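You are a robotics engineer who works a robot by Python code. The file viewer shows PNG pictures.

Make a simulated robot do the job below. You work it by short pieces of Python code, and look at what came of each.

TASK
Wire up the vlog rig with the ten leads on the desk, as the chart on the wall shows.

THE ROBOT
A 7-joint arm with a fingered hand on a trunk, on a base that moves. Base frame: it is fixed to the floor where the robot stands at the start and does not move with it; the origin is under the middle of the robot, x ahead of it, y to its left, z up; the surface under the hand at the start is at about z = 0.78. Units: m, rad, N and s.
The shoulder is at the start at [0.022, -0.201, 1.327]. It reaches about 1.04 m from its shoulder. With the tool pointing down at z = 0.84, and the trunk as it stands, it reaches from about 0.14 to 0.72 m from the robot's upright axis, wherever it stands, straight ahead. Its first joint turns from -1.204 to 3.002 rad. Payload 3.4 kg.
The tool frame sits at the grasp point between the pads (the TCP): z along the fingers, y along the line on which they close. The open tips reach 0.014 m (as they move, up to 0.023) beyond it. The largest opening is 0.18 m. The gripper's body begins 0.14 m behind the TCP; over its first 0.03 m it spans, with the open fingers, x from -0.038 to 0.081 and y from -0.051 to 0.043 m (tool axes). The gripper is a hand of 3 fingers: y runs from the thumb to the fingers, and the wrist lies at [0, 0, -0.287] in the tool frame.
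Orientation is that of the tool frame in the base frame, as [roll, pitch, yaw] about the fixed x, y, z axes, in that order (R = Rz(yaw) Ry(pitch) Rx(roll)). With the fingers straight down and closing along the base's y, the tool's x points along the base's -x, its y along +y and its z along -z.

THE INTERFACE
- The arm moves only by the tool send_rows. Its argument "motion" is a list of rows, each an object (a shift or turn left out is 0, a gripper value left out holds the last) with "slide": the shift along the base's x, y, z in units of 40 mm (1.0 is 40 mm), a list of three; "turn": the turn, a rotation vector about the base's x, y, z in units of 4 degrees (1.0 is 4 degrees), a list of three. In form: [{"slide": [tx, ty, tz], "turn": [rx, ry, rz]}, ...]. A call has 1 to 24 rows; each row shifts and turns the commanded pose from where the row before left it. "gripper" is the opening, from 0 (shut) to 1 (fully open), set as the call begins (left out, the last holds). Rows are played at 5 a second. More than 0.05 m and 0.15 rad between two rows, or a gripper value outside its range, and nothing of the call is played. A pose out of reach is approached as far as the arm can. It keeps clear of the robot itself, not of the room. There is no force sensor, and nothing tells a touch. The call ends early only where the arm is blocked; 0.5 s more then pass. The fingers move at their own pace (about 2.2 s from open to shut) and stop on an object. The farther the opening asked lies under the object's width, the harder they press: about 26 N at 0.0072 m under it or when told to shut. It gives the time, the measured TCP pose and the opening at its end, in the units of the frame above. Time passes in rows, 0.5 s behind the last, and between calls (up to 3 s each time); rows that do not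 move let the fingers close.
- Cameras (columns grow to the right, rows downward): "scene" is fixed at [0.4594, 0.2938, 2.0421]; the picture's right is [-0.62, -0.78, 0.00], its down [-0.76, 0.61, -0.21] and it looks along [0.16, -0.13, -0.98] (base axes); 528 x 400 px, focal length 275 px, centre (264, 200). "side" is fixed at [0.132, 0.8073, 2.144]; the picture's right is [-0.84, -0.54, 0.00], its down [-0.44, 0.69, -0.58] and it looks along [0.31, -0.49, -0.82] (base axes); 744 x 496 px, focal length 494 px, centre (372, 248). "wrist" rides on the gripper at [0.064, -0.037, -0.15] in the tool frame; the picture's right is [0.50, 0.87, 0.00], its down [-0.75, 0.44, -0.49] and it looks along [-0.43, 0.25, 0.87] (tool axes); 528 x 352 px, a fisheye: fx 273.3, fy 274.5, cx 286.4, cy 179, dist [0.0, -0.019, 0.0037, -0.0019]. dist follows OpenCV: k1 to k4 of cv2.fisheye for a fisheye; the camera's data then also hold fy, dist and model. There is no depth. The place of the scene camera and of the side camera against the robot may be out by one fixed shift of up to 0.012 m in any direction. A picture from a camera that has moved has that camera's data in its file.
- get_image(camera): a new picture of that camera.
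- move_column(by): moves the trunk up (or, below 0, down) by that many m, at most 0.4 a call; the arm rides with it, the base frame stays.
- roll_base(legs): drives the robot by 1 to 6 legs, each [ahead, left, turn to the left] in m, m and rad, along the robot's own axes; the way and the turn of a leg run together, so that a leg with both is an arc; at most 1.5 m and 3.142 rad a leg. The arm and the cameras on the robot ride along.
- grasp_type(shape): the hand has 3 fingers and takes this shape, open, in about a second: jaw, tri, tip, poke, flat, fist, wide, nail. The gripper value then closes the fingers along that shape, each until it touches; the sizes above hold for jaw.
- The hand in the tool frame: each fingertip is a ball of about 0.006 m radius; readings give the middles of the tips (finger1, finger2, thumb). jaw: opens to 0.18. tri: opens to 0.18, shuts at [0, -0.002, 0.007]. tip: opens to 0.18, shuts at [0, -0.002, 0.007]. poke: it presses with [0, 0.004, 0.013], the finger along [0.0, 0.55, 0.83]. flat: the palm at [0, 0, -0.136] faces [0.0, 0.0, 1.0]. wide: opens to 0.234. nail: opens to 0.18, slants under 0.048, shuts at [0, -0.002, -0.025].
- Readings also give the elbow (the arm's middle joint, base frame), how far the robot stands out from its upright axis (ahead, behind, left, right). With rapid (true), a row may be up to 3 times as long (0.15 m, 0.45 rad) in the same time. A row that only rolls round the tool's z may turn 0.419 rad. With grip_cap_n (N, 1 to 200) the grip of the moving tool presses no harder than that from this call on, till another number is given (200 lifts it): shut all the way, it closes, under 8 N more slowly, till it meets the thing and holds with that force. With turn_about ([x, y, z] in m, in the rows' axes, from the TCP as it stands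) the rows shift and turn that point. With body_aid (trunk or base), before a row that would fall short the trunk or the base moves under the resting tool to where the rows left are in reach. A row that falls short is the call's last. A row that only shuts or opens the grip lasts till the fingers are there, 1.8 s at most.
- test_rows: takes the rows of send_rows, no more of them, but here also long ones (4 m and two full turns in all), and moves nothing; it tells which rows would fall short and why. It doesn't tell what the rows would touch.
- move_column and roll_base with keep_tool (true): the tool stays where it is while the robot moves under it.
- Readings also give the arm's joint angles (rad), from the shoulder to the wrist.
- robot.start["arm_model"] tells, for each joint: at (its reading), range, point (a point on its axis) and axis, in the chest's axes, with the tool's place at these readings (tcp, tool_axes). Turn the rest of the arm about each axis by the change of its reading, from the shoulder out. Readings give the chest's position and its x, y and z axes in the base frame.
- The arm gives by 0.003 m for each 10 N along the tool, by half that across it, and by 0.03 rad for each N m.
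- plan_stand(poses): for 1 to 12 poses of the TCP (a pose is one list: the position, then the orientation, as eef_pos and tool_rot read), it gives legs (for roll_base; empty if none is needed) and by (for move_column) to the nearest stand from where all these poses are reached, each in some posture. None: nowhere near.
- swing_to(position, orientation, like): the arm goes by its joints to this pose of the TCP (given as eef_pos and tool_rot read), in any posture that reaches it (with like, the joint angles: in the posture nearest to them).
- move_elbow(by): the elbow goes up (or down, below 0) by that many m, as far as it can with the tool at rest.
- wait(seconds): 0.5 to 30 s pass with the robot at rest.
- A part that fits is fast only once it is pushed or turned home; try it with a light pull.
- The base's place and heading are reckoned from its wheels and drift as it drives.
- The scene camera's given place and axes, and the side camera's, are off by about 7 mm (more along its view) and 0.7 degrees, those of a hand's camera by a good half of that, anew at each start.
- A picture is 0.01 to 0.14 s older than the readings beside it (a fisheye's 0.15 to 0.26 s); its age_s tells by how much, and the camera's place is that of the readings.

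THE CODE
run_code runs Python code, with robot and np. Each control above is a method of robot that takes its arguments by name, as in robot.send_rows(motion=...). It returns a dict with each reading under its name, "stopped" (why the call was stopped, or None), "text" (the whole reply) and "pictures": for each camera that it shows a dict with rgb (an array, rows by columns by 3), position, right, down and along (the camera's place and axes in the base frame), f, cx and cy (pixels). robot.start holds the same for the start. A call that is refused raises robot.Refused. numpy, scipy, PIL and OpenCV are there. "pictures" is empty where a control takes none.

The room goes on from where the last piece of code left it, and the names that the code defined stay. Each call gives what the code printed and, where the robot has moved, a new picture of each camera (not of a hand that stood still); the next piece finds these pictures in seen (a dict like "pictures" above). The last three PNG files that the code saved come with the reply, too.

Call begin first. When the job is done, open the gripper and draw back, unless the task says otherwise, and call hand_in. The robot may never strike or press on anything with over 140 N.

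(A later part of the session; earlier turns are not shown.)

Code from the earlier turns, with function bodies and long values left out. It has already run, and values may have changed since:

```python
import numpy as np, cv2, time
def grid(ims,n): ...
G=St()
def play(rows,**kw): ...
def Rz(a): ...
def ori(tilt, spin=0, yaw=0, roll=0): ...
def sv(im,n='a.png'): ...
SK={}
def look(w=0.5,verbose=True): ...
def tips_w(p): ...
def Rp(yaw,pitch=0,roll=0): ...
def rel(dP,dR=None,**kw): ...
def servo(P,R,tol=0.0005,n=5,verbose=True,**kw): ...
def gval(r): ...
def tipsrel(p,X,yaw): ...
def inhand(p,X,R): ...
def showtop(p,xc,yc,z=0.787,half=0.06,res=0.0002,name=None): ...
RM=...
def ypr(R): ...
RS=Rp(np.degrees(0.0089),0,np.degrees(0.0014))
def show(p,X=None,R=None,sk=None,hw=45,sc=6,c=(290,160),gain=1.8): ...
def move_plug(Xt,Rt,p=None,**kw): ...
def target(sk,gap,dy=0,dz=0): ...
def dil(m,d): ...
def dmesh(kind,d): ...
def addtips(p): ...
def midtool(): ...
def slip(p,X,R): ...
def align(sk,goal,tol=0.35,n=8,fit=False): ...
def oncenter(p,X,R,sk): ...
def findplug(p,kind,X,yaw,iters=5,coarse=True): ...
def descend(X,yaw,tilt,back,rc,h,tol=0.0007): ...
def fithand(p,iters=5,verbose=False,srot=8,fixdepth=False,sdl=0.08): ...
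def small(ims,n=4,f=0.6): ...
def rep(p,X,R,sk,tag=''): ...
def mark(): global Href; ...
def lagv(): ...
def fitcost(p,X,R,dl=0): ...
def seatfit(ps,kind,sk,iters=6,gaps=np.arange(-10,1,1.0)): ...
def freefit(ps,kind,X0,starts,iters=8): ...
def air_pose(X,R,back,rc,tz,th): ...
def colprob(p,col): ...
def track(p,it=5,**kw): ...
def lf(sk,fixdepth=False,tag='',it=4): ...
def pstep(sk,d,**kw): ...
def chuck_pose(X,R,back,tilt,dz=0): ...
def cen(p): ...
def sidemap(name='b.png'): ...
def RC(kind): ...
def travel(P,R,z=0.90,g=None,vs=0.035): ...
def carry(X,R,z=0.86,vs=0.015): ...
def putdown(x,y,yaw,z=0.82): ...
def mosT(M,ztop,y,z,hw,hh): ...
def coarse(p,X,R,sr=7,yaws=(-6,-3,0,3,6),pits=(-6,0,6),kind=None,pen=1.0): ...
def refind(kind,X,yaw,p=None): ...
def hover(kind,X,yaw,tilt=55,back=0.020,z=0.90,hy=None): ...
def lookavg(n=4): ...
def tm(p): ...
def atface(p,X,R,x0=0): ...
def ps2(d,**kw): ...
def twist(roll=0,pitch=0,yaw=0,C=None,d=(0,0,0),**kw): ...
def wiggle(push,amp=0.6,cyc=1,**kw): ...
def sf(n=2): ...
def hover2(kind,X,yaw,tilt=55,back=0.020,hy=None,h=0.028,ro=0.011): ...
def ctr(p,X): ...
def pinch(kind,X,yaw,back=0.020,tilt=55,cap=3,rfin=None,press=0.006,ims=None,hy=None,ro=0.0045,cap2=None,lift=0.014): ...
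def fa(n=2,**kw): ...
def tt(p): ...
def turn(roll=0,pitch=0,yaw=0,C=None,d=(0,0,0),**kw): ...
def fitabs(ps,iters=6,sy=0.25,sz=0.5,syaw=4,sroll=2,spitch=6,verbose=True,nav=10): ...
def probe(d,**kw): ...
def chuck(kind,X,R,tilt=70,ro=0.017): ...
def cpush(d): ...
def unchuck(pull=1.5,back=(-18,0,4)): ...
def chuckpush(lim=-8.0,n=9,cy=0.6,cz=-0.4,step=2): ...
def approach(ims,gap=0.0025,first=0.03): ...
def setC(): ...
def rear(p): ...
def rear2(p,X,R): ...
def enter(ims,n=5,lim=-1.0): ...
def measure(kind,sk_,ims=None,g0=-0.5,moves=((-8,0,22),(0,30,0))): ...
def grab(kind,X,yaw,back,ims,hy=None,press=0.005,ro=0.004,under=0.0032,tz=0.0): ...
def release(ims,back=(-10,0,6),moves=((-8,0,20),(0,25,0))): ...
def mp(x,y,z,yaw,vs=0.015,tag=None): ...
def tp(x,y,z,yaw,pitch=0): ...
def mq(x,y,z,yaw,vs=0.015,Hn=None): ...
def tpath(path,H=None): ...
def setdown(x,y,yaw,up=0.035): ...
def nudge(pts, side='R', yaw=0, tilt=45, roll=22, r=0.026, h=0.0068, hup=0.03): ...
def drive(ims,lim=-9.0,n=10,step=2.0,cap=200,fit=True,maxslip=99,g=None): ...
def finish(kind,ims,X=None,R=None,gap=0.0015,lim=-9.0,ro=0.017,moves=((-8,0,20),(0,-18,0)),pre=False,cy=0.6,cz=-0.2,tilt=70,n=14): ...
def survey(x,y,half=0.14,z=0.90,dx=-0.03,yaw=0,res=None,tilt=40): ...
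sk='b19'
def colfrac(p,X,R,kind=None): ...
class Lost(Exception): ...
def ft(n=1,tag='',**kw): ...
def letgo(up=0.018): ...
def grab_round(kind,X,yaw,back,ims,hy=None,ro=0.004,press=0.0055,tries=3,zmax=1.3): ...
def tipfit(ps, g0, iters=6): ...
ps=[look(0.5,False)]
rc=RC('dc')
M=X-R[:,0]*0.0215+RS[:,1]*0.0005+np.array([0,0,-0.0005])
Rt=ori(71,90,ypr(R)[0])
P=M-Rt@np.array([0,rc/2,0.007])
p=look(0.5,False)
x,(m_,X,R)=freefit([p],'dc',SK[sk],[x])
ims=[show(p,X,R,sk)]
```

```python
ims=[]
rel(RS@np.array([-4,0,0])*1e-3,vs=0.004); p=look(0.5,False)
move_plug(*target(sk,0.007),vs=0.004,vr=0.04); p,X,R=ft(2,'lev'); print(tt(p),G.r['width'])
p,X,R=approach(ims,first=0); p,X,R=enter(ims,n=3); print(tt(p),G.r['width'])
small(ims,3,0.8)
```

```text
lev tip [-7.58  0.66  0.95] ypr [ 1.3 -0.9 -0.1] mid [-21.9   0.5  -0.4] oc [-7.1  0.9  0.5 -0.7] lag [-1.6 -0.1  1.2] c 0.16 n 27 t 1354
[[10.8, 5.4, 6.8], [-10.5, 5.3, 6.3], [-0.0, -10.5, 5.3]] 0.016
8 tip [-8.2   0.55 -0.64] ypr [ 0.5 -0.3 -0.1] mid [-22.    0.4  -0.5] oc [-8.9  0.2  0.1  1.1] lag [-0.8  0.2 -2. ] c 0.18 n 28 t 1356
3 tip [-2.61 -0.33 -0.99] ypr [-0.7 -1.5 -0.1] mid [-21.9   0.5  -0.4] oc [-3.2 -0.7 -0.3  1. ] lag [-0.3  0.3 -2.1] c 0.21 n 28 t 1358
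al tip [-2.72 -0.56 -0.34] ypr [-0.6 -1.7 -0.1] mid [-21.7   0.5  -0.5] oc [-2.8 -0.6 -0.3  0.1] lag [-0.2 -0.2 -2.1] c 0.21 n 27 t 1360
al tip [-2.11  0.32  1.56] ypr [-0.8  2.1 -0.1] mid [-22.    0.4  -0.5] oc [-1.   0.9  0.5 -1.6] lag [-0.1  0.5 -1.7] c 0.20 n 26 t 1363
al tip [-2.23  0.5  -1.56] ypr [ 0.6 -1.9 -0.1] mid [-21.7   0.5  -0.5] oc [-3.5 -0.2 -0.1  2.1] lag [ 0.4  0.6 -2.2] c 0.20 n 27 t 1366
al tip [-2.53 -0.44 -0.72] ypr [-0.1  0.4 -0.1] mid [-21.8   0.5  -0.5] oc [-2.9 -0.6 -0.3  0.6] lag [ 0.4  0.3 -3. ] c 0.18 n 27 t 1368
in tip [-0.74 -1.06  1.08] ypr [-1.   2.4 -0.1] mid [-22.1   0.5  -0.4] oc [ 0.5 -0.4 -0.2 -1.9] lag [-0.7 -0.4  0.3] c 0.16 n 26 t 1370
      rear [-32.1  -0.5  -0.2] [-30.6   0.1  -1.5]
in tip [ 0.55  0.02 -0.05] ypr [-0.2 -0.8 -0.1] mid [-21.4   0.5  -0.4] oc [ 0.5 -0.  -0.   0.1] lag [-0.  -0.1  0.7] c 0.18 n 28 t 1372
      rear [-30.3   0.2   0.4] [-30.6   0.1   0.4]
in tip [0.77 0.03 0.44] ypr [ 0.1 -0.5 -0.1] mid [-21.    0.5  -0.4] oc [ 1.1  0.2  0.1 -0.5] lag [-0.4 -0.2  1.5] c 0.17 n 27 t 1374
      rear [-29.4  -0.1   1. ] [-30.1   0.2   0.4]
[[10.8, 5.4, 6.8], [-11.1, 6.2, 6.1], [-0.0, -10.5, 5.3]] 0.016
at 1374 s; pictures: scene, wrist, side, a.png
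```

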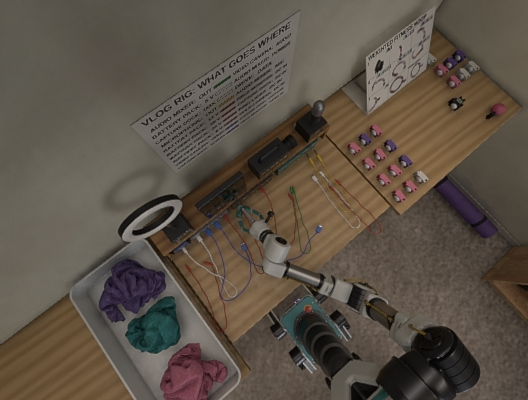

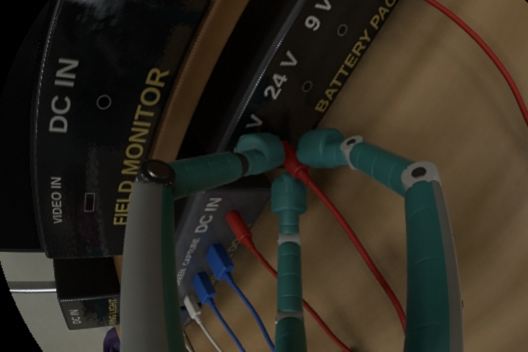

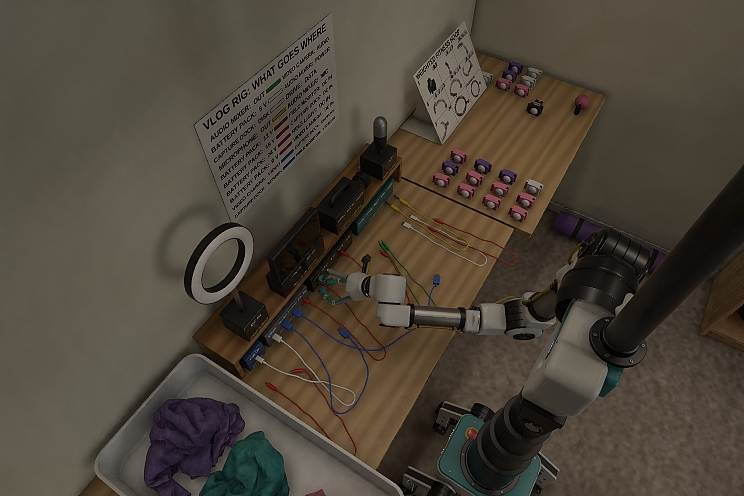

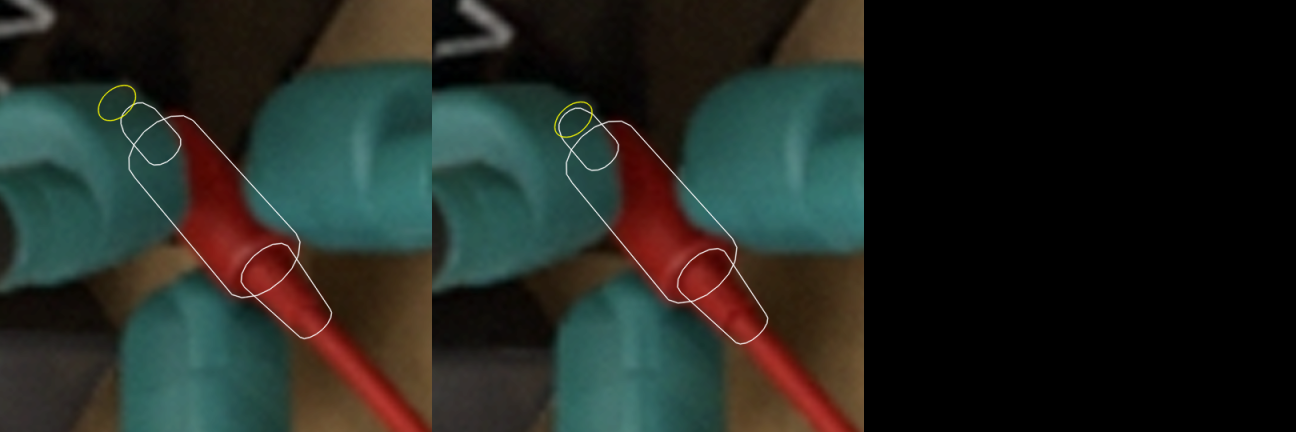

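```python
def brisk(dist,r=None,cap=200,rowmm=3.0,ffy=-0.10):
    e=rear(G.p); n=int(np.ceil(dist/rowmm)); d=np.array([dist,-np.clip(e[1],-1,1)*0.7+ffy*dist,-np.clip(e[2],-1,1)*0.7])
    rows=[dict(slide=(RS@d*1e-3/n/0.04).tolist(),turn=[0,0,0]) for _ in range(n)]; kw=dict(grip_cap_n=cap)
    if r is not None: kw['gripper']=gval(r)
    if play(rows,**kw): G.P=G.P+RS@d*1e-3
    p=look(0.5,False); e=rear(p); t=(tips_w(p)-SK[sk])@RS*1e3
    g0=np.clip(e[0]+G.back*1e3-1.5,-RM[G.kind]['Lt']+1,-0.5); X,R=tipfit([p],g0,4)
    print('brisk rear',np.round(e,1),'lag',np.round(lagv(),1),'tips',np.round(t,1).tolist(),'w',G.r['width']); return p,X,R
ims=[]; p,X,R=brisk(11,r=0.0094); ims+=[show(p,X,R,sk),show(p)]; small(ims,3,0.8)
```

```text
tipfit gap -2.1 [-0. -0.] ypr [ 4.5  1.  -0. ] c 0.31
brisk rear [-18.4  -1.4   0.1] lag [-0.4 -0.5  1.4] tips [[-17.2, -9.1, 0.2], [-17.5, 5.2, 1.7], [-8.2, -1.1, 10.6]] w 0.0062
at 1378 s; pictures: scene, wrist, side, a.png
```

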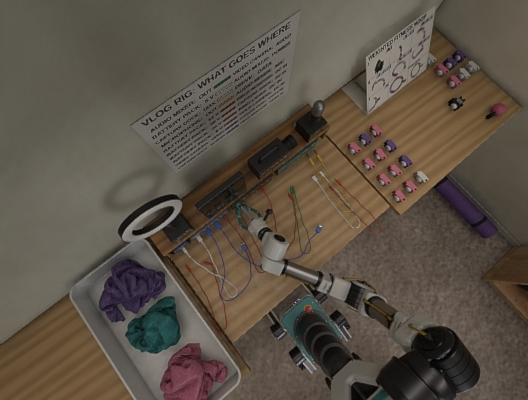

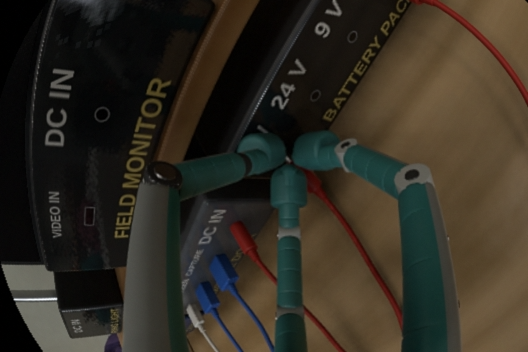

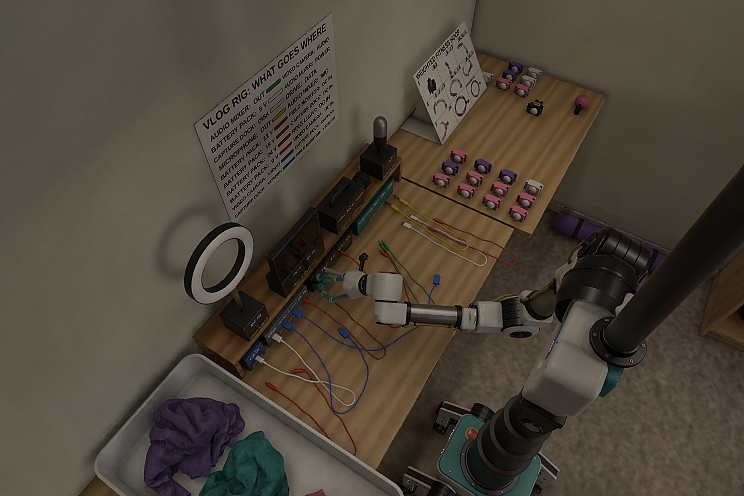

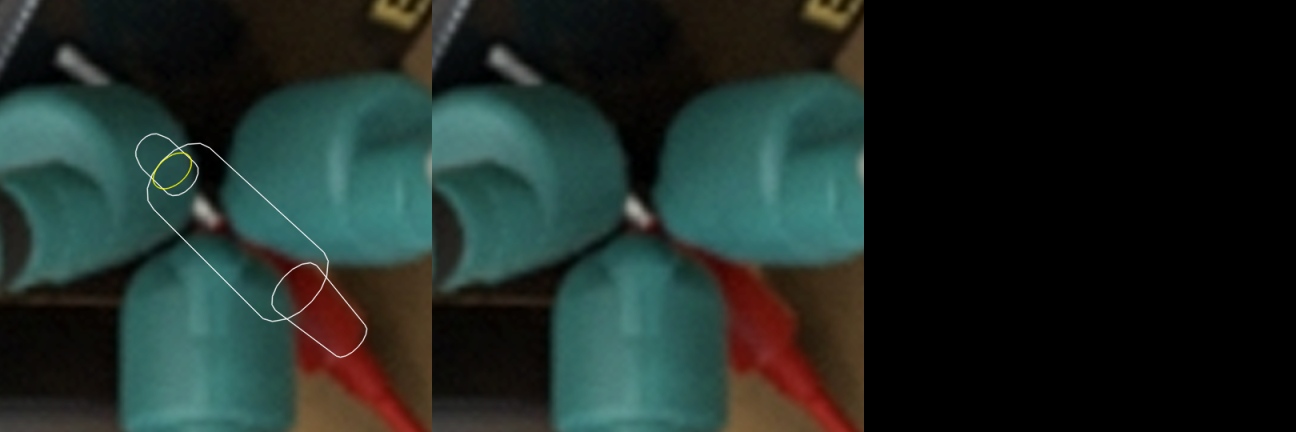

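```python
rel(RS@np.array([-2,1.5,3])*1e-3,gripper=gval(rc+0.005),grip_cap_n=3,hold=2); rel(RS@np.array([-18,0,4])*1e-3,vs=0.006,grip_cap_n=200); ps=[look(0.5,False)]
rel([0,0.010,0.004],vs=0.008); ps.append(look(0.5,False))
x,(m_,X,R)=freefit(ps,'dc',SK[sk],[[dx,0,dz,yw,pt,0.1,0] for dx in(-1,0.5) for dz in(-1,0) for yw in(-8,-4,0) for pt in(16,20,24,28)])
ims=[show(q,X,R,sk,c=(280,150)) for q in ps]; small(ims,3,0.8)
```

```text
tip [-0.17 -1.48 -3.33] ypr [2.9 3.7 0. ] dl -0.0 cost 0.23
at 1382 s; pictures: scene, wrist, side, a.png
```

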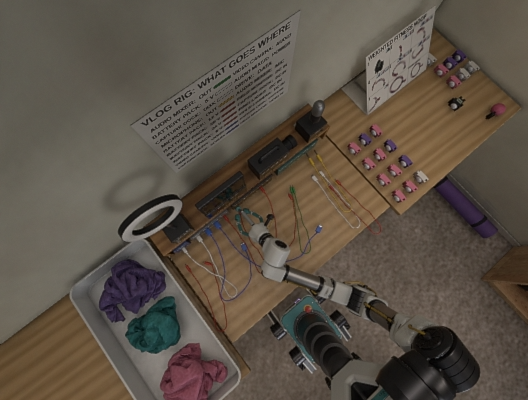

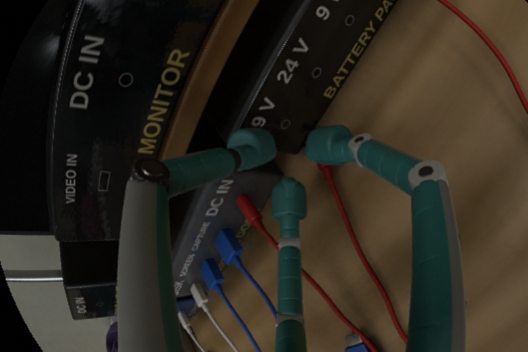

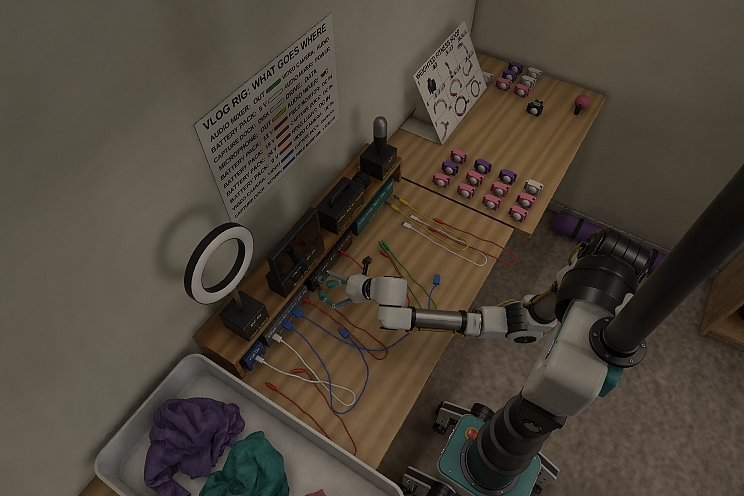

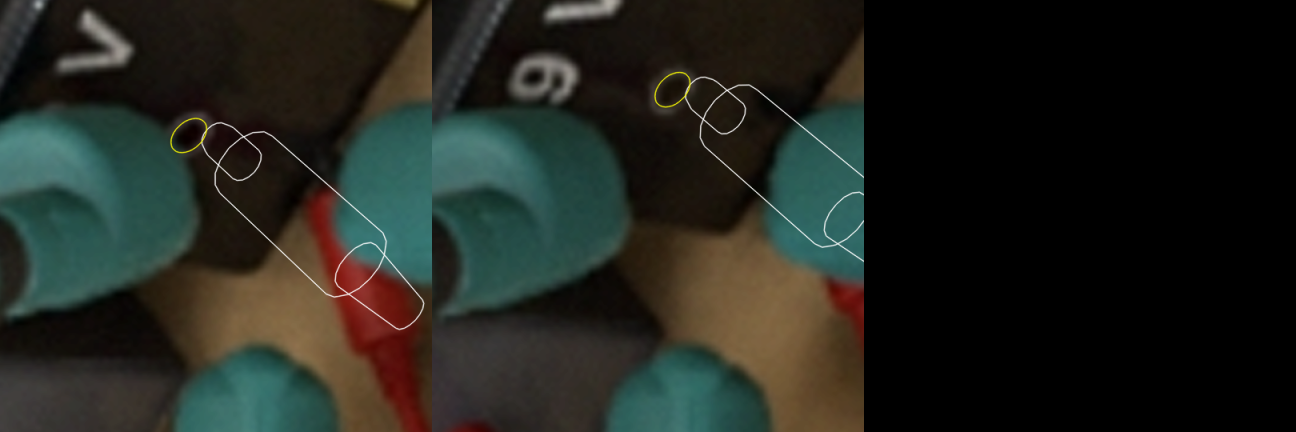

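```python
X,yaw=hover2('dc',[0.699,0.203],-20,back=0.024,ro=0.008); p=G.p
c=ctr(p,X-Rp(yaw)[:,0]*0.012); sv(grid([cv2.resize(show(p,X,Rp(yaw),c=c),(600,600)),showtop(p,0.67,0.21,half=0.06,res=0.0002)],2))
```

```text
found [703.  216.1 786.8] -23.8 cost 0.20 nlm 21
at 1384 s; pictures: scene, wrist, side, a.png
```

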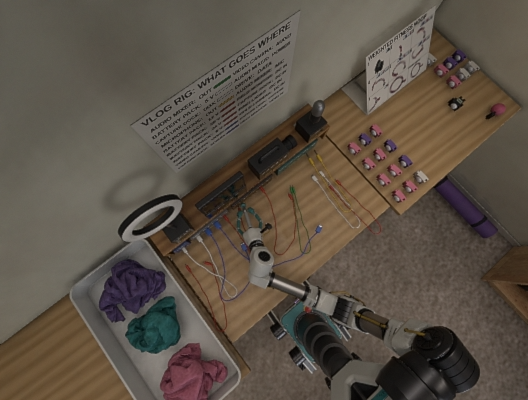

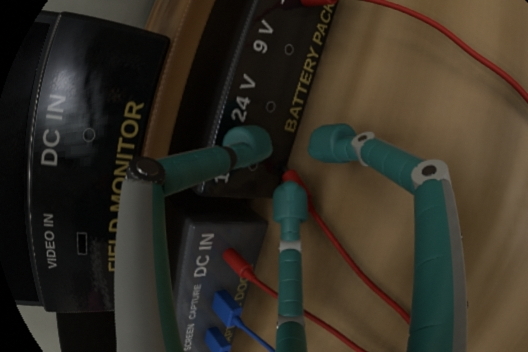

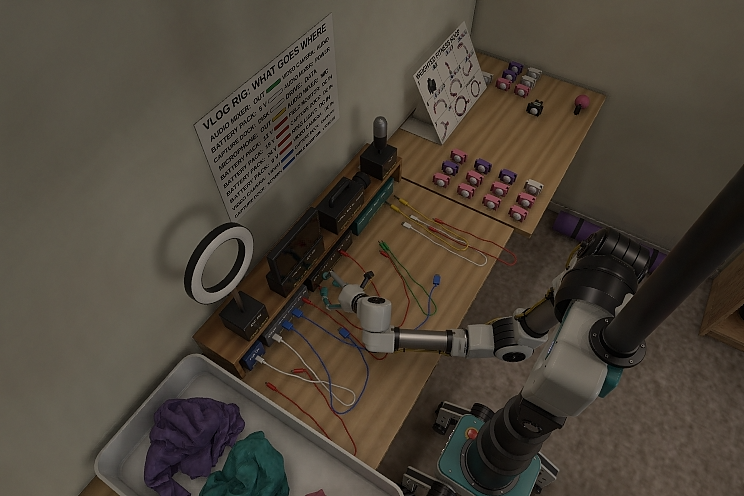

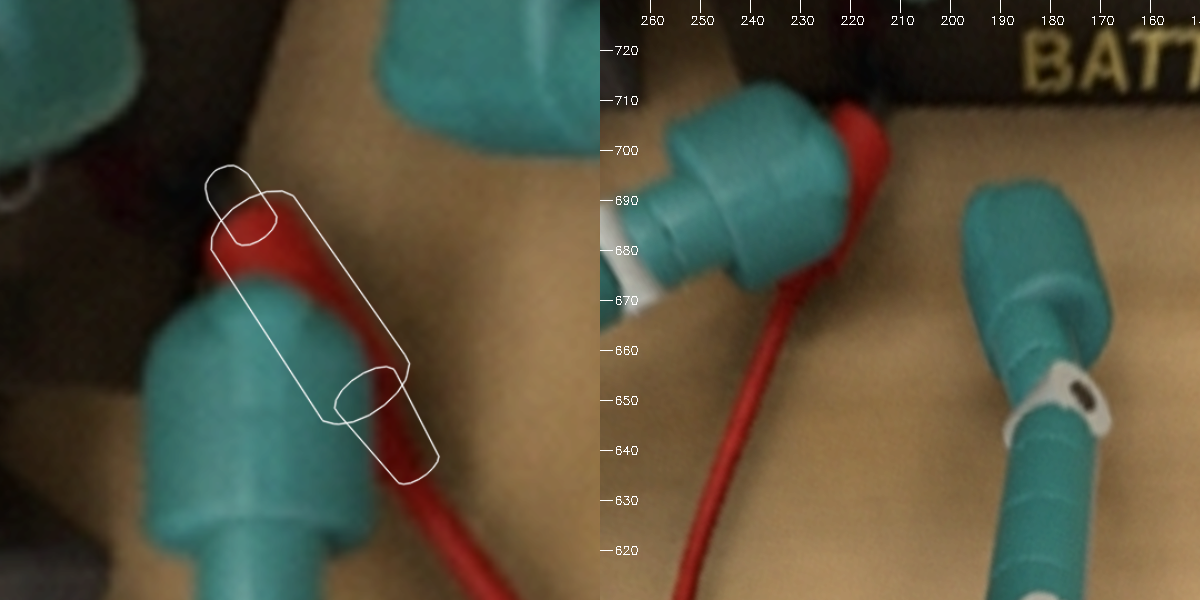

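```python
def settle():
    cmd=2*(RC(G.kind)-0.001-0.006)
    if G.r['width']>cmd+0.0009:
        rel([0,0,0],grip_cap_n=8,hold=2); rel([0,0,0],grip_cap_n=3,hold=1); G.ft=[[],[],[]]
    p=look(0.5,False); X,R=track(p,5); t=np.array(tipsrel(p,X,ypr(R)[0])); rep(p,X,R,sk,'settled'); print(t.tolist(),'w',G.r['width'],'col',colfrac(p,X,R)); return p,X,R,t
X,yaw=hover2('dc',[0.703,0.2165],-24,back=0.026,ro=0.007,hy=-20); p=G.p; ims=[show(p,X,Rp(yaw))]
p,X,R=grab_round('dc',X,yaw,0.0215,ims,hy=yaw+3)
p,X,R,t=settle(); ims.append(show(p,X,R)); small(ims[-4:],4,0.7)
```

```text
found [702.6 217.5 786.8] -24.9 cost 0.12 nlm 21
down [[-21.3, -14.7, 2.6], [-22.0, 13.4, 1.5], [-8.1, 0.3, 21.5]]
shut 0.0132 [[-22.8, -10.6, -0.5], [-23.1, 11.7, 0.6], [-15.0, 0.7, 10.8]] [ 0.27  0.2  -0.  ] 0.4 lag [-1.2  1.  -0.3]
poor grip, again
found [702.9 217.6 786.8] -26.0 cost 0.13 nlm 24
down [[-22.1, -13.8, 2.8], [-23.5, 14.4, 3.3], [-8.8, 0.9, 23.7]]
shut 0.0105 [[-22.2, -10.6, 0.1], [-21.4, 12.0, 0.8], [-12.7, 1.2, 13.8]] [-0.38 -0.39 -0.  ] 0.7 lag [-1.4  0.   1.5]
lifted tip [ -1.72  -2.55 -24.29] ypr [-24.3  -5.4  -0.1] mid [-20.9   0.5  -0.6] dl -0.00 cost 0.18 nlm 22 t 1412
[[-19.8, -10.2, 1.2], [-22.0, 11.2, 1.7], [-11.6, 1.5, 15.5]] col 1.0
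settled tip [ -1.39  -3.04 -24.11] ypr [-25.   -4.7  -0.1] mid [-21.7   0.6  -0.1] dl -0.01 cost 0.20 nlm 21 t 1414
[[-20.7, -9.9, 1.7], [-22.5, 11.2, 1.7], [-12.0, 1.6, 15.5]] w 0.011 col 1.0
at 1414 s; pictures: scene, wrist, side, a.png
```

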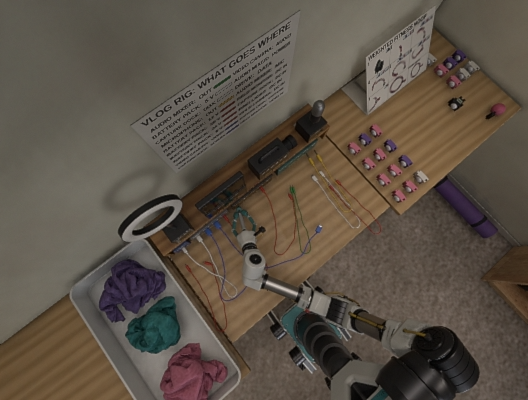

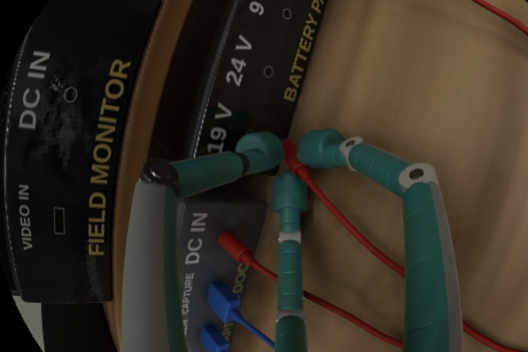

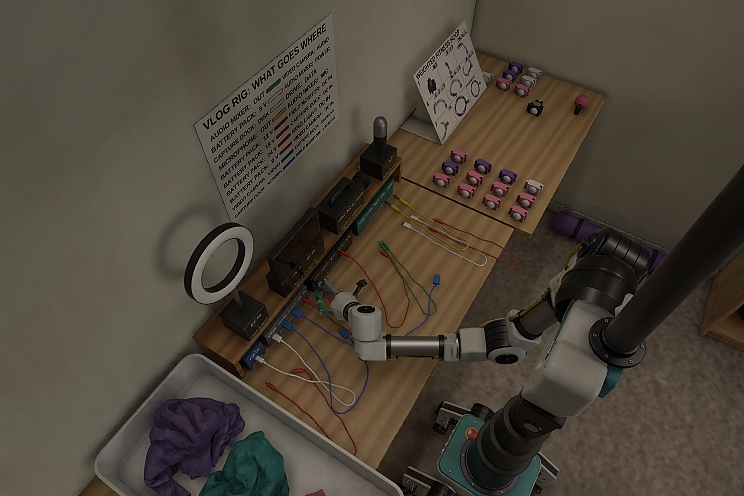

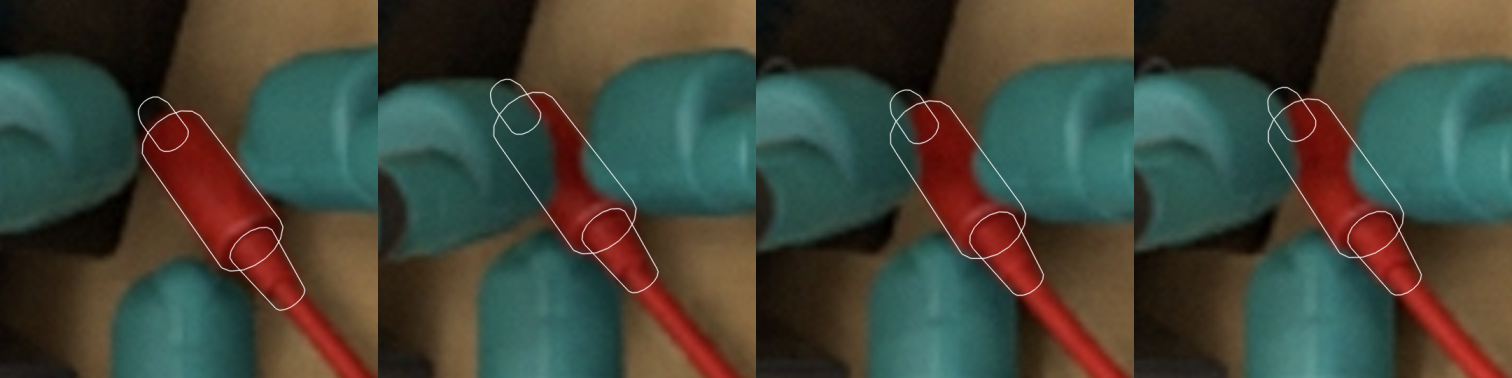

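```python
import inspect
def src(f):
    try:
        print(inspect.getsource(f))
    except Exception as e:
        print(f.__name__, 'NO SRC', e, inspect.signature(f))
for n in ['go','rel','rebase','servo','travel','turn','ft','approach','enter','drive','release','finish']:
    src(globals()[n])
```

```text
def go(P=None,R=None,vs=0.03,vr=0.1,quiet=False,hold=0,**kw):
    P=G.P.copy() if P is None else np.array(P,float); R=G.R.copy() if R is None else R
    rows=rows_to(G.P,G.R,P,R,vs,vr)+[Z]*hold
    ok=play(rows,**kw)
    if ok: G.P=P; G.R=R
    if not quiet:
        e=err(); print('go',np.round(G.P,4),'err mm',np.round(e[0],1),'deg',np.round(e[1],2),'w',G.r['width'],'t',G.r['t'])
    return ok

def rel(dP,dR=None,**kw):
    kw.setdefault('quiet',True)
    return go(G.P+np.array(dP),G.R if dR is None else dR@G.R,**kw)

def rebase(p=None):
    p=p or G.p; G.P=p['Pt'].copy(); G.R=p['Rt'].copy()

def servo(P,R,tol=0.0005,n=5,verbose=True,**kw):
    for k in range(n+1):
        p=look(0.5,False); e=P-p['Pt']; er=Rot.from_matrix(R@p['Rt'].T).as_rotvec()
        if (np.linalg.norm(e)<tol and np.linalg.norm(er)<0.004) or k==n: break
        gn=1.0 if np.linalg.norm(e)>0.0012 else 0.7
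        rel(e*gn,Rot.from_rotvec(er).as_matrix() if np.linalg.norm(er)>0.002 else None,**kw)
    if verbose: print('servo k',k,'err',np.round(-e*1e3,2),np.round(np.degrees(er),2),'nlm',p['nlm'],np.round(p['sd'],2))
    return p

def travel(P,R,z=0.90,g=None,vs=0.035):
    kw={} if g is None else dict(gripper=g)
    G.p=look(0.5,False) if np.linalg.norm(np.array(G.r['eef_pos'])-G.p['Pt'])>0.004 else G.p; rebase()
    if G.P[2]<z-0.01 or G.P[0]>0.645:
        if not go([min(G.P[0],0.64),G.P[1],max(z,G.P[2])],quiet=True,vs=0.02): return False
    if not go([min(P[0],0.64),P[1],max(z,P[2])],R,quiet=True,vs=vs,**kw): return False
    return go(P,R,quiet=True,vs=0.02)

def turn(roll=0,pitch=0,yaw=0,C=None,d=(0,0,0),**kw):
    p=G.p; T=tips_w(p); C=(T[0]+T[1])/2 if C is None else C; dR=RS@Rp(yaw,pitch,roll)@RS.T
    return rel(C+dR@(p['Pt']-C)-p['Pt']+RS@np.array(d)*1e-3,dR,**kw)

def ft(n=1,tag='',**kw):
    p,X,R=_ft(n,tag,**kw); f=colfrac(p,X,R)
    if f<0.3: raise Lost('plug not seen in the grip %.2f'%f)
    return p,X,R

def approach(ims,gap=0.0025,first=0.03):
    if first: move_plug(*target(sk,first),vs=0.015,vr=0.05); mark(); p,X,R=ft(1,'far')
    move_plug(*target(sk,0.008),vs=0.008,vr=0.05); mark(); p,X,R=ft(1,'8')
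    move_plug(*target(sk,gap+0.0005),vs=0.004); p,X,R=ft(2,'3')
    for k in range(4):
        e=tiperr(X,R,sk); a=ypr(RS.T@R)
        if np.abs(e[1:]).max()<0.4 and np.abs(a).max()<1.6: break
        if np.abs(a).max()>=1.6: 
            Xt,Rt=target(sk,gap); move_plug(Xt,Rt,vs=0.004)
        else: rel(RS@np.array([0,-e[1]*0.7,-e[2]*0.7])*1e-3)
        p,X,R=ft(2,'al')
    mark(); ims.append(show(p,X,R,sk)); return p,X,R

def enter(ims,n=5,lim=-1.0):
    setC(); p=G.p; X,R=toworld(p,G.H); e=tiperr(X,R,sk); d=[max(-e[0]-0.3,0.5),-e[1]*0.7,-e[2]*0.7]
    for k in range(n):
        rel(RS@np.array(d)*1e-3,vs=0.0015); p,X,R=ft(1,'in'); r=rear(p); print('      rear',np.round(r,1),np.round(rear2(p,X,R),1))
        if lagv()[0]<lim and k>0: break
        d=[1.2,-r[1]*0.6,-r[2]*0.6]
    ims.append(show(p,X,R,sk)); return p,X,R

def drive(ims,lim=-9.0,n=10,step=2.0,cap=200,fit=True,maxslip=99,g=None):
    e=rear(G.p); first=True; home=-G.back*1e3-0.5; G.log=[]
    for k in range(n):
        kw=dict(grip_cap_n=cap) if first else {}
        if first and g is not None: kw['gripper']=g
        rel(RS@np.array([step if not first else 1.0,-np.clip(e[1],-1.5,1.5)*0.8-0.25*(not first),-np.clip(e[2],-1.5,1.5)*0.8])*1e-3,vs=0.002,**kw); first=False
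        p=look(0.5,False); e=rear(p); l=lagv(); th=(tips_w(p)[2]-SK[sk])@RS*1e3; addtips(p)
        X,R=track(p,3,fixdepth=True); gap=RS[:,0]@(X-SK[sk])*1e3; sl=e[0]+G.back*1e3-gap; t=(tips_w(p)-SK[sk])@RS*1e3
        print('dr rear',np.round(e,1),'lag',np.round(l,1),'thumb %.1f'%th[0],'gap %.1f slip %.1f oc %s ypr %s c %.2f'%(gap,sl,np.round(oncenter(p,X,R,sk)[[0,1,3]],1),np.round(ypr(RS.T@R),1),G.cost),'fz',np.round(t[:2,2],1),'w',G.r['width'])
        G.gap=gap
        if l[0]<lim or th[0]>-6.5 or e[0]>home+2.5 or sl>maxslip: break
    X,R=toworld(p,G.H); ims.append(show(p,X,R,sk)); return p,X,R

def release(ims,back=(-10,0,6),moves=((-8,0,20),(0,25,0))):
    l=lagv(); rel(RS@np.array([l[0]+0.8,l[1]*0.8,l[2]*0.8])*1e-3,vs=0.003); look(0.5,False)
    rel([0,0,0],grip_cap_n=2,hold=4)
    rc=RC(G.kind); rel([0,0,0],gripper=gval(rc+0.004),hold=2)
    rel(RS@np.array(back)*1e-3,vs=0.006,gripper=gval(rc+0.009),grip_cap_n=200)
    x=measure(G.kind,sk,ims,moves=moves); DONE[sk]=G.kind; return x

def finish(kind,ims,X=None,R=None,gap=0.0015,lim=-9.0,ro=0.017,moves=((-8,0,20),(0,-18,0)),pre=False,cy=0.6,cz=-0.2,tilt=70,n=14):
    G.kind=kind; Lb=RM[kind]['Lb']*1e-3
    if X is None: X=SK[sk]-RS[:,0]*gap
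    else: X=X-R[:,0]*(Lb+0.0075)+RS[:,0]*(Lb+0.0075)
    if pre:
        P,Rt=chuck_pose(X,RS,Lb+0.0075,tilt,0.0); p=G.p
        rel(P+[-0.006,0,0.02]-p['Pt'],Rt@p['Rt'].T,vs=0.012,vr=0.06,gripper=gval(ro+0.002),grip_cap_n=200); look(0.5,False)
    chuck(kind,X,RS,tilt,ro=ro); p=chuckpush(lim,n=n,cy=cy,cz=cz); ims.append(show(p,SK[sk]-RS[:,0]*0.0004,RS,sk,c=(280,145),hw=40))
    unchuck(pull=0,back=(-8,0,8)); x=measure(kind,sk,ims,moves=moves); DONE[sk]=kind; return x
at 1414 s; pictures: none, as the robot has not moved
```

```python
ims=[]; sk='b19'
rel([-0.008,0,0.012],vs=0.005)
p,X,R=ft(1,'up'); ims.append(show(p,X,R,sk)); print(tipsrel(p,X,ypr(R)[0]), G.r['width'])
sv(grid(ims,1))
```

```text
up tip [ -8.89  -2.57 -10.77] ypr [-24.8  -2.6  -0.1] mid [-22.3   0.6   0. ] oc [-21.   -3.2  -0.2  16.1] lag [-0.5 -0.6  1.4] c 0.19 n 25 t 1416
[[-21.8, -9.3, 1.7], [-22.7, 11.0, 0.7], [-12.8, 1.2, 14.7]] 0.0109
at 1416 s; pictures: scene, wrist, side, a.png
```

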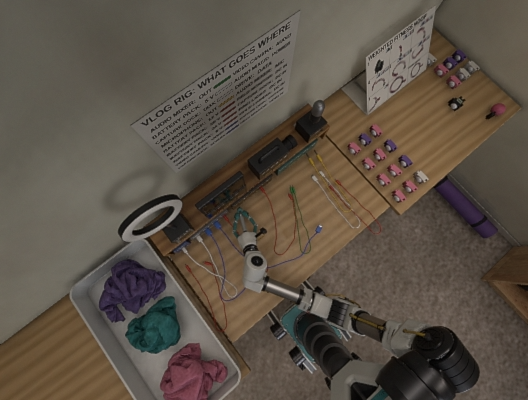

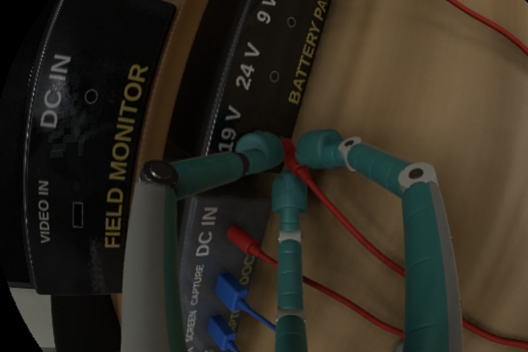

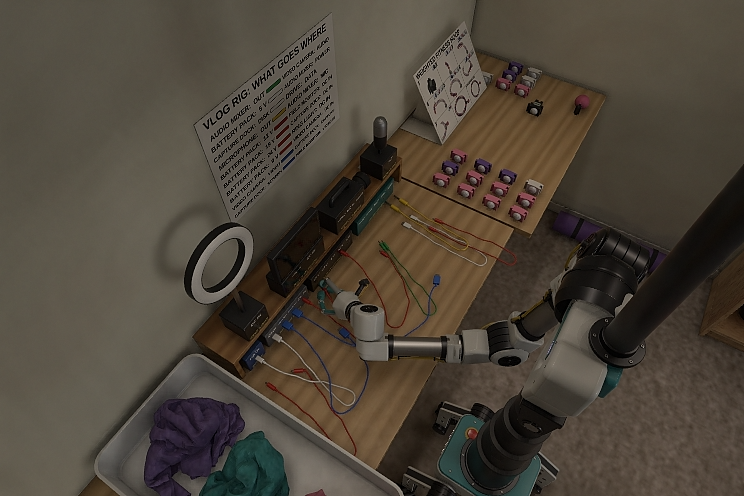

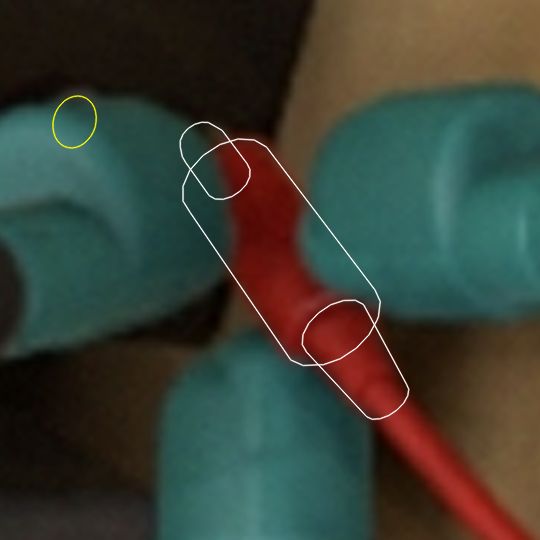

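```python
ims=[]
p,X,R=approach(ims,first=0.016); print(tipsrel(p,X,ypr(R)[0]), G.r['width'])
sv(grid(ims,1))
```

```text
far tip [-15.45   1.56  -2.15] ypr [ 0.6 -1.5 -0.1] mid [-22.5   0.7   0.3] oc [-18.    0.3   0.1   3.7] lag [-10.6 -10.6   8.3] c 0.16 n 26 t 1419
8 tip [-8.06  0.48  0.12] ypr [ 0.6  0.5 -0.1] mid [-22.6   0.8   0.5] oc [-8.2  0.4  0.2  0.2] lag [ 7.1 -1.2  1.1] c 0.20 n 28 t 1421
3 tip [-3.34 -0.71  0.36] ypr [ 0.5 -0.1 -0.1] mid [-22.7   0.8   0.4] oc [-2.7 -0.4 -0.2 -0.9] lag [ 6.7 -2.1  1.4] c 0.19 n 27 t 1422
al tip [-3.02 -0.44  0.48] ypr [-0.5 -1.7 -0.1] mid [-22.5   0.6   0.1] oc [-2.4 -0.1 -0.1 -0.9] lag [ 7.4 -2.   2.4] c 0.23 n 28 t 1424
al tip [-2.8   0.17 -0.35] ypr [ 0.1  0.4 -0.1] mid [-22.7   0.7   0.3] oc [-3.2 -0.  -0.   0.6] lag [ 6.8 -1.9  1.9] c 0.17 n 27 t 1426
[[-21.9, -9.4, 0.5], [-23.4, 11.3, 0.2], [-14.4, 0.7, 14.7]] 0.0106
at 1426 s; pictures: scene, wrist, side, a.png
```

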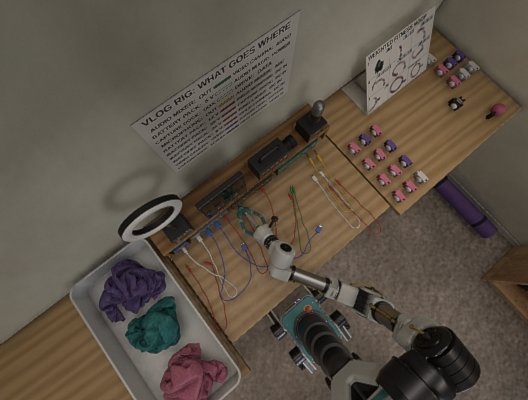

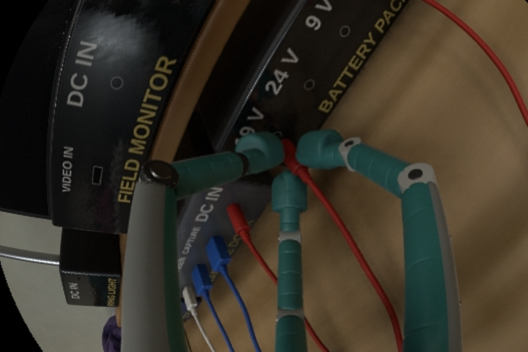

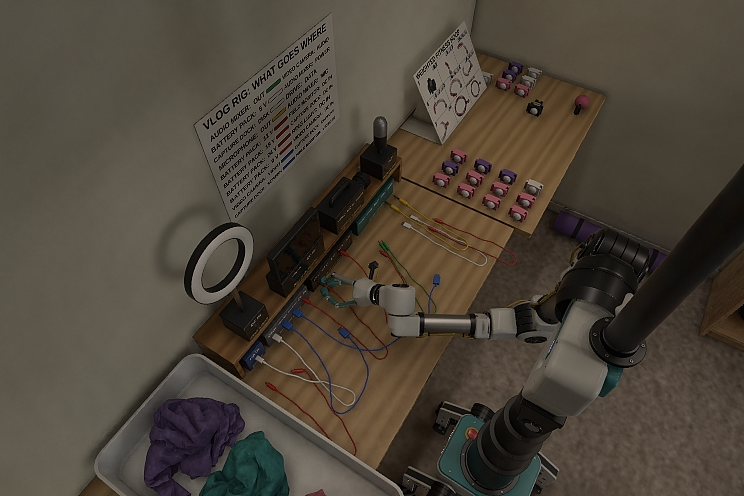

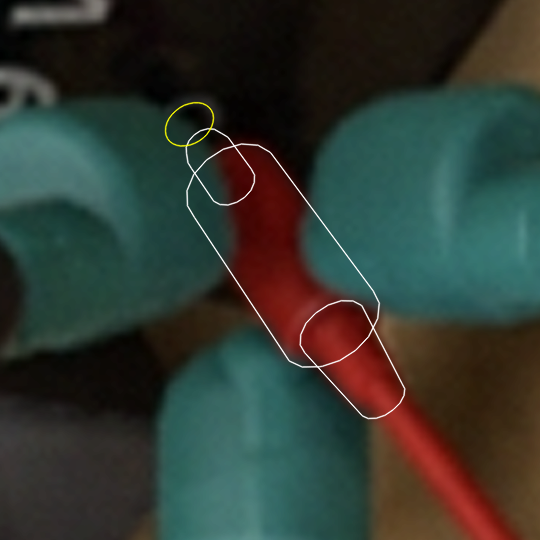

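```python
ims=[]
p,X,R=enter(ims)
p,X,R=drive(ims,lim=-7,n=6,step=1.5,cap=8,maxslip=3)
sv(grid(ims,2))
```

```text
in tip [-0.68 -0.16  0.56] ypr [-0.6  1.4 -0.1] mid [-22.2   0.8   0.4] oc [-0.1  0.1  0.1 -0.8] lag [0.1 0.2 0.2] c 0.17 n 27 t 1427
      rear [-32.3   0.2  -0.1] [-32.2   0.5  -0.7]
in tip [ 0.28 -0.04  0.25] ypr [-0.2 -0.4 -0.1] mid [-22.2   0.8   0.5] oc [ 0.5  0.1  0.  -0.3] lag [-0.1  0.3  0.9] c 0.16 n 27 t 1428
      rear [-31.4   0.2   0.7] [-31.6   0.2   0.3]
in tip [ 1.01 -0.7   0.62] ypr [-1.1  2.6 -0.1] mid [-22.2   0.8   0.8] oc [ 2.  -0.3 -0.1 -1.3] lag [-0.5  0.3  0.3] c 0.19 n 28 t 1430
      rear [-30.6   0.   -0.3] [-30.1   0.4  -1.6]
in tip [ 1.32 -0.37  0.36] ypr [-0.7  2.1 -0.1] mid [-21.7   0.8   0.4] oc [ 1.8 -0.1 -0.1 -0.7] lag [-1.   0.4 -0.1] c 0.21 n 27 t 1431
      rear [-29.9   0.1  -0.5] [-30.3   0.3  -1.3]
dr rear [-28.9  -0.6  -0.3] lag [-1.  -0.2 -0.3] thumb -20.5 gap -7.2 slip 1.1 oc [ 2.6 -0.2 -0.7] ypr [ 0.2  1.6 -0.1] c 0.20 fz [-0.1 -0. ] w 0.0107
dr rear [-27.7  -0.9   0. ] lag [-1.3 -0.8 -0.2] thumb -19.3 gap -6.1 slip 1.1 oc [ 4.   0.1 -1. ] ypr [ 1.1  1.4 -0.1] c 0.20 fz [1.1 0.3] w 0.0109
dr rear [-27.4  -0.7  -0.4] lag [-2.5 -1.1 -0.6] thumb -18.9 gap -6.0 slip 1.4 oc [ 5.3  0.3 -2.8] ypr [-0.1  6.  -0.1] c 0.21 fz [-0.3 -0.1] w 0.0108
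dr rear [-25.6  -0.1   0. ] lag [-2.2 -0.8 -0.5] thumb -17.2 gap -5.7 slip 2.9 oc [ 4.8  0.5 -1.5] ypr [ 0.3  4.  -0.1] c 0.20 fz [1.  0.4] w 0.0109
dr rear [-23.    0.1   0.9] lag [-1.1 -0.4  0.4] thumb -14.6 gap -5.4 slip 5.2 oc [ 6.   0.7 -3. ] ypr [-1.3  9.1 -0.1] c 0.17 fz [2.  3.1] w 0.0099
at 1436 s; pictures: scene, wrist, side, a.png
```

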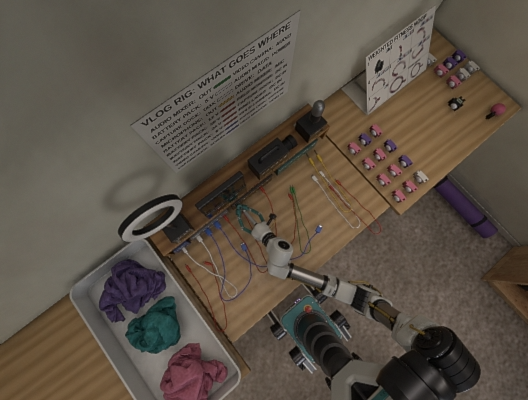

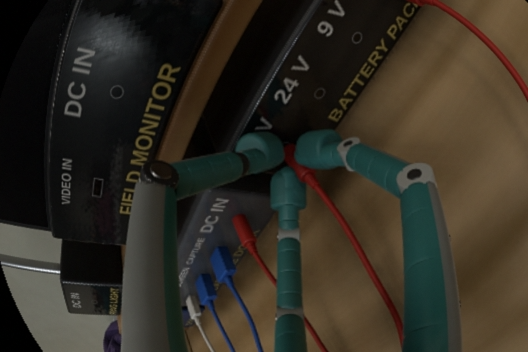

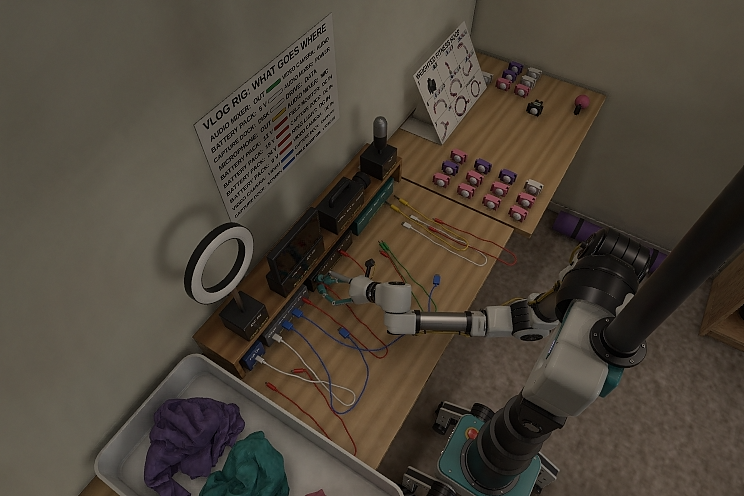

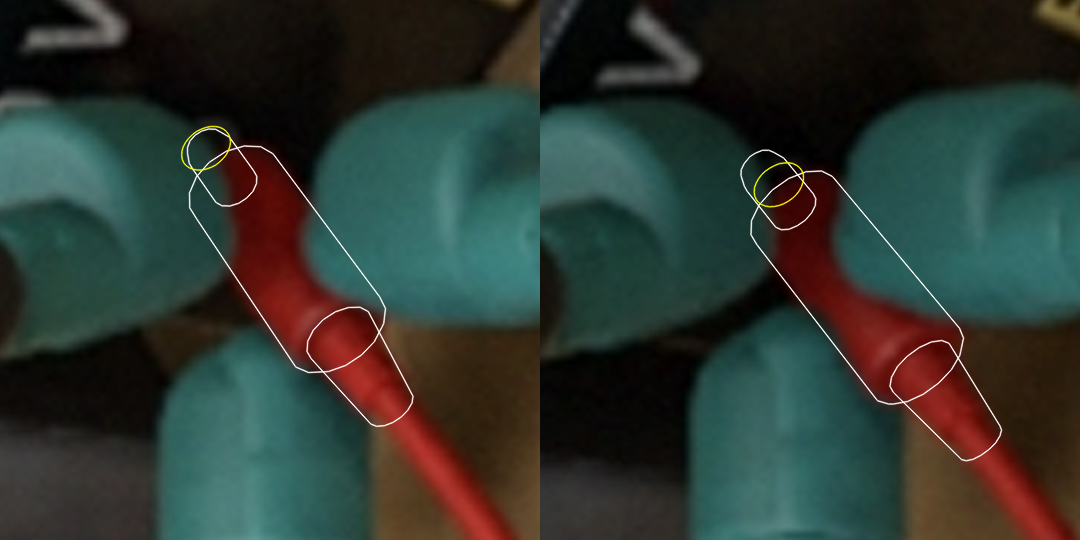

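```python
def softrelease(ims,g=-6.0):
    l=lagv(); rel(RS@np.array([min(l[0]+0.5,0),l[1]*0.7,l[2]*0.7])*1e-3,vs=0.003,grip_cap_n=1.5,hold=2)
    rel([0,0,0],gripper=gval(RC(G.kind)+0.003),hold=4); p=look(0.5,False); print('w',G.r['width'])
    x,(m_,X,R)=seatfit([p],G.kind,sk,8,gaps=[g]); ims.append(show(p,X,R,sk)); print('col',colfrac(p,X,R)); return p,X,R
ims=[]
p,X,R=softrelease(ims,-6)
sv(grid(ims,1))
```

```text
w 0.0195
b19 body front (gap,y,z) [-6.89 -0.15 -0.07] ypr [ 3.7 -2.4  0. ] dl 0.16 cost 0.18
col 1.0
at 1440 s; pictures: scene, wrist, side, a.png
```

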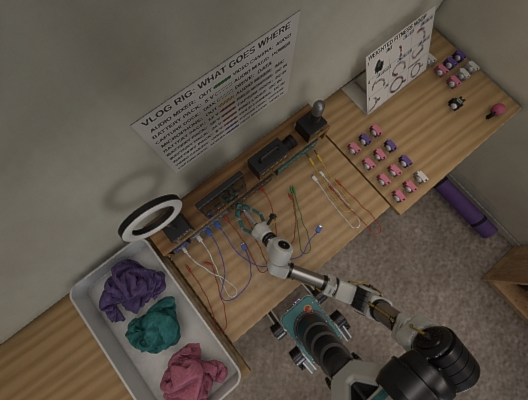

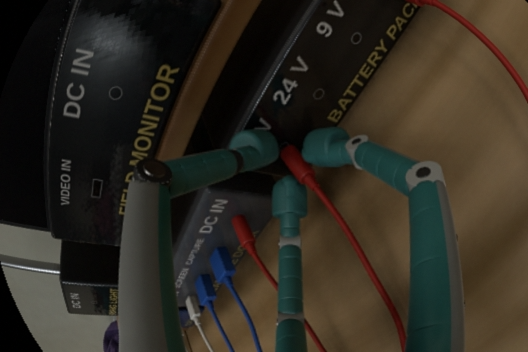

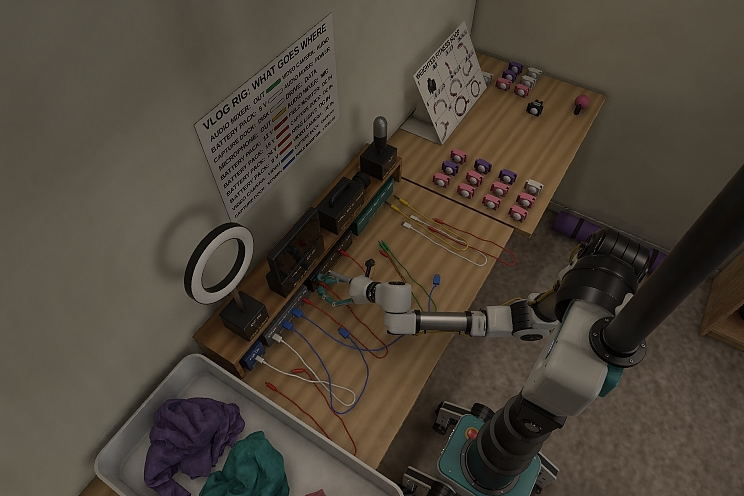

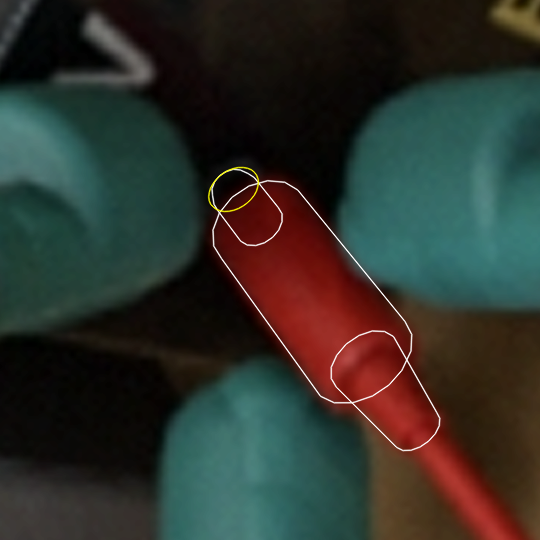

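```python
ims=[]
x=finish('dc',ims,X,R)
small(ims,3,0.8)
```

```text
chuck cen [-41.5  -1.3   0.1] w 0.0
[ 2.   0.8 -0.2] cen [-40.3  -0.6   0.3] lag [-0.6  0.1  0. ] w 0.0
[ 2.   0.8 -0.3] cen [-38.9  -0.4   0.9] lag [-1.4 -0.3  0.6] w 0.0
[ 2.   0.7 -0.8] cen [-37.6  -0.1  -0.1] lag [-2.2 -0.6  0.9] w 0.0
[ 2.   0.5 -0.1] cen [-36.6   0.8  -0.7] lag [-3.4 -0.6  0.8] w 0.0
[ 2.  -0.2  0.4] cen [-36.3   1.   -0.5] lag [-4.8 -0.   0.2] w 0.0
[ 2.  -0.3  0.2] cen [-36.7   0.6  -1.4] lag [-6.4  0.1  0.2] w 0.0
[2.  0.  0.8] cen [-36.2   0.6  -1.4] lag [-7.9  0.1 -0.7] w 0.0
[2.  0.  0.8] cen [-35.8   1.   -1.9] lag [-9.3  0.2 -1.6] w 0.0
[-9.3  0.2 -1.5] cen [-37.    1.   -1.1] lag [-1.3 -0.2 -0.3] w 0.0
b19 body front (gap,y,z) [-5.88  0.31 -0.09] ypr [ 3.7 -1.9 -0. ] dl 0.14 cost 0.26
at 1465 s; pictures: scene, wrist, side, a.png
```

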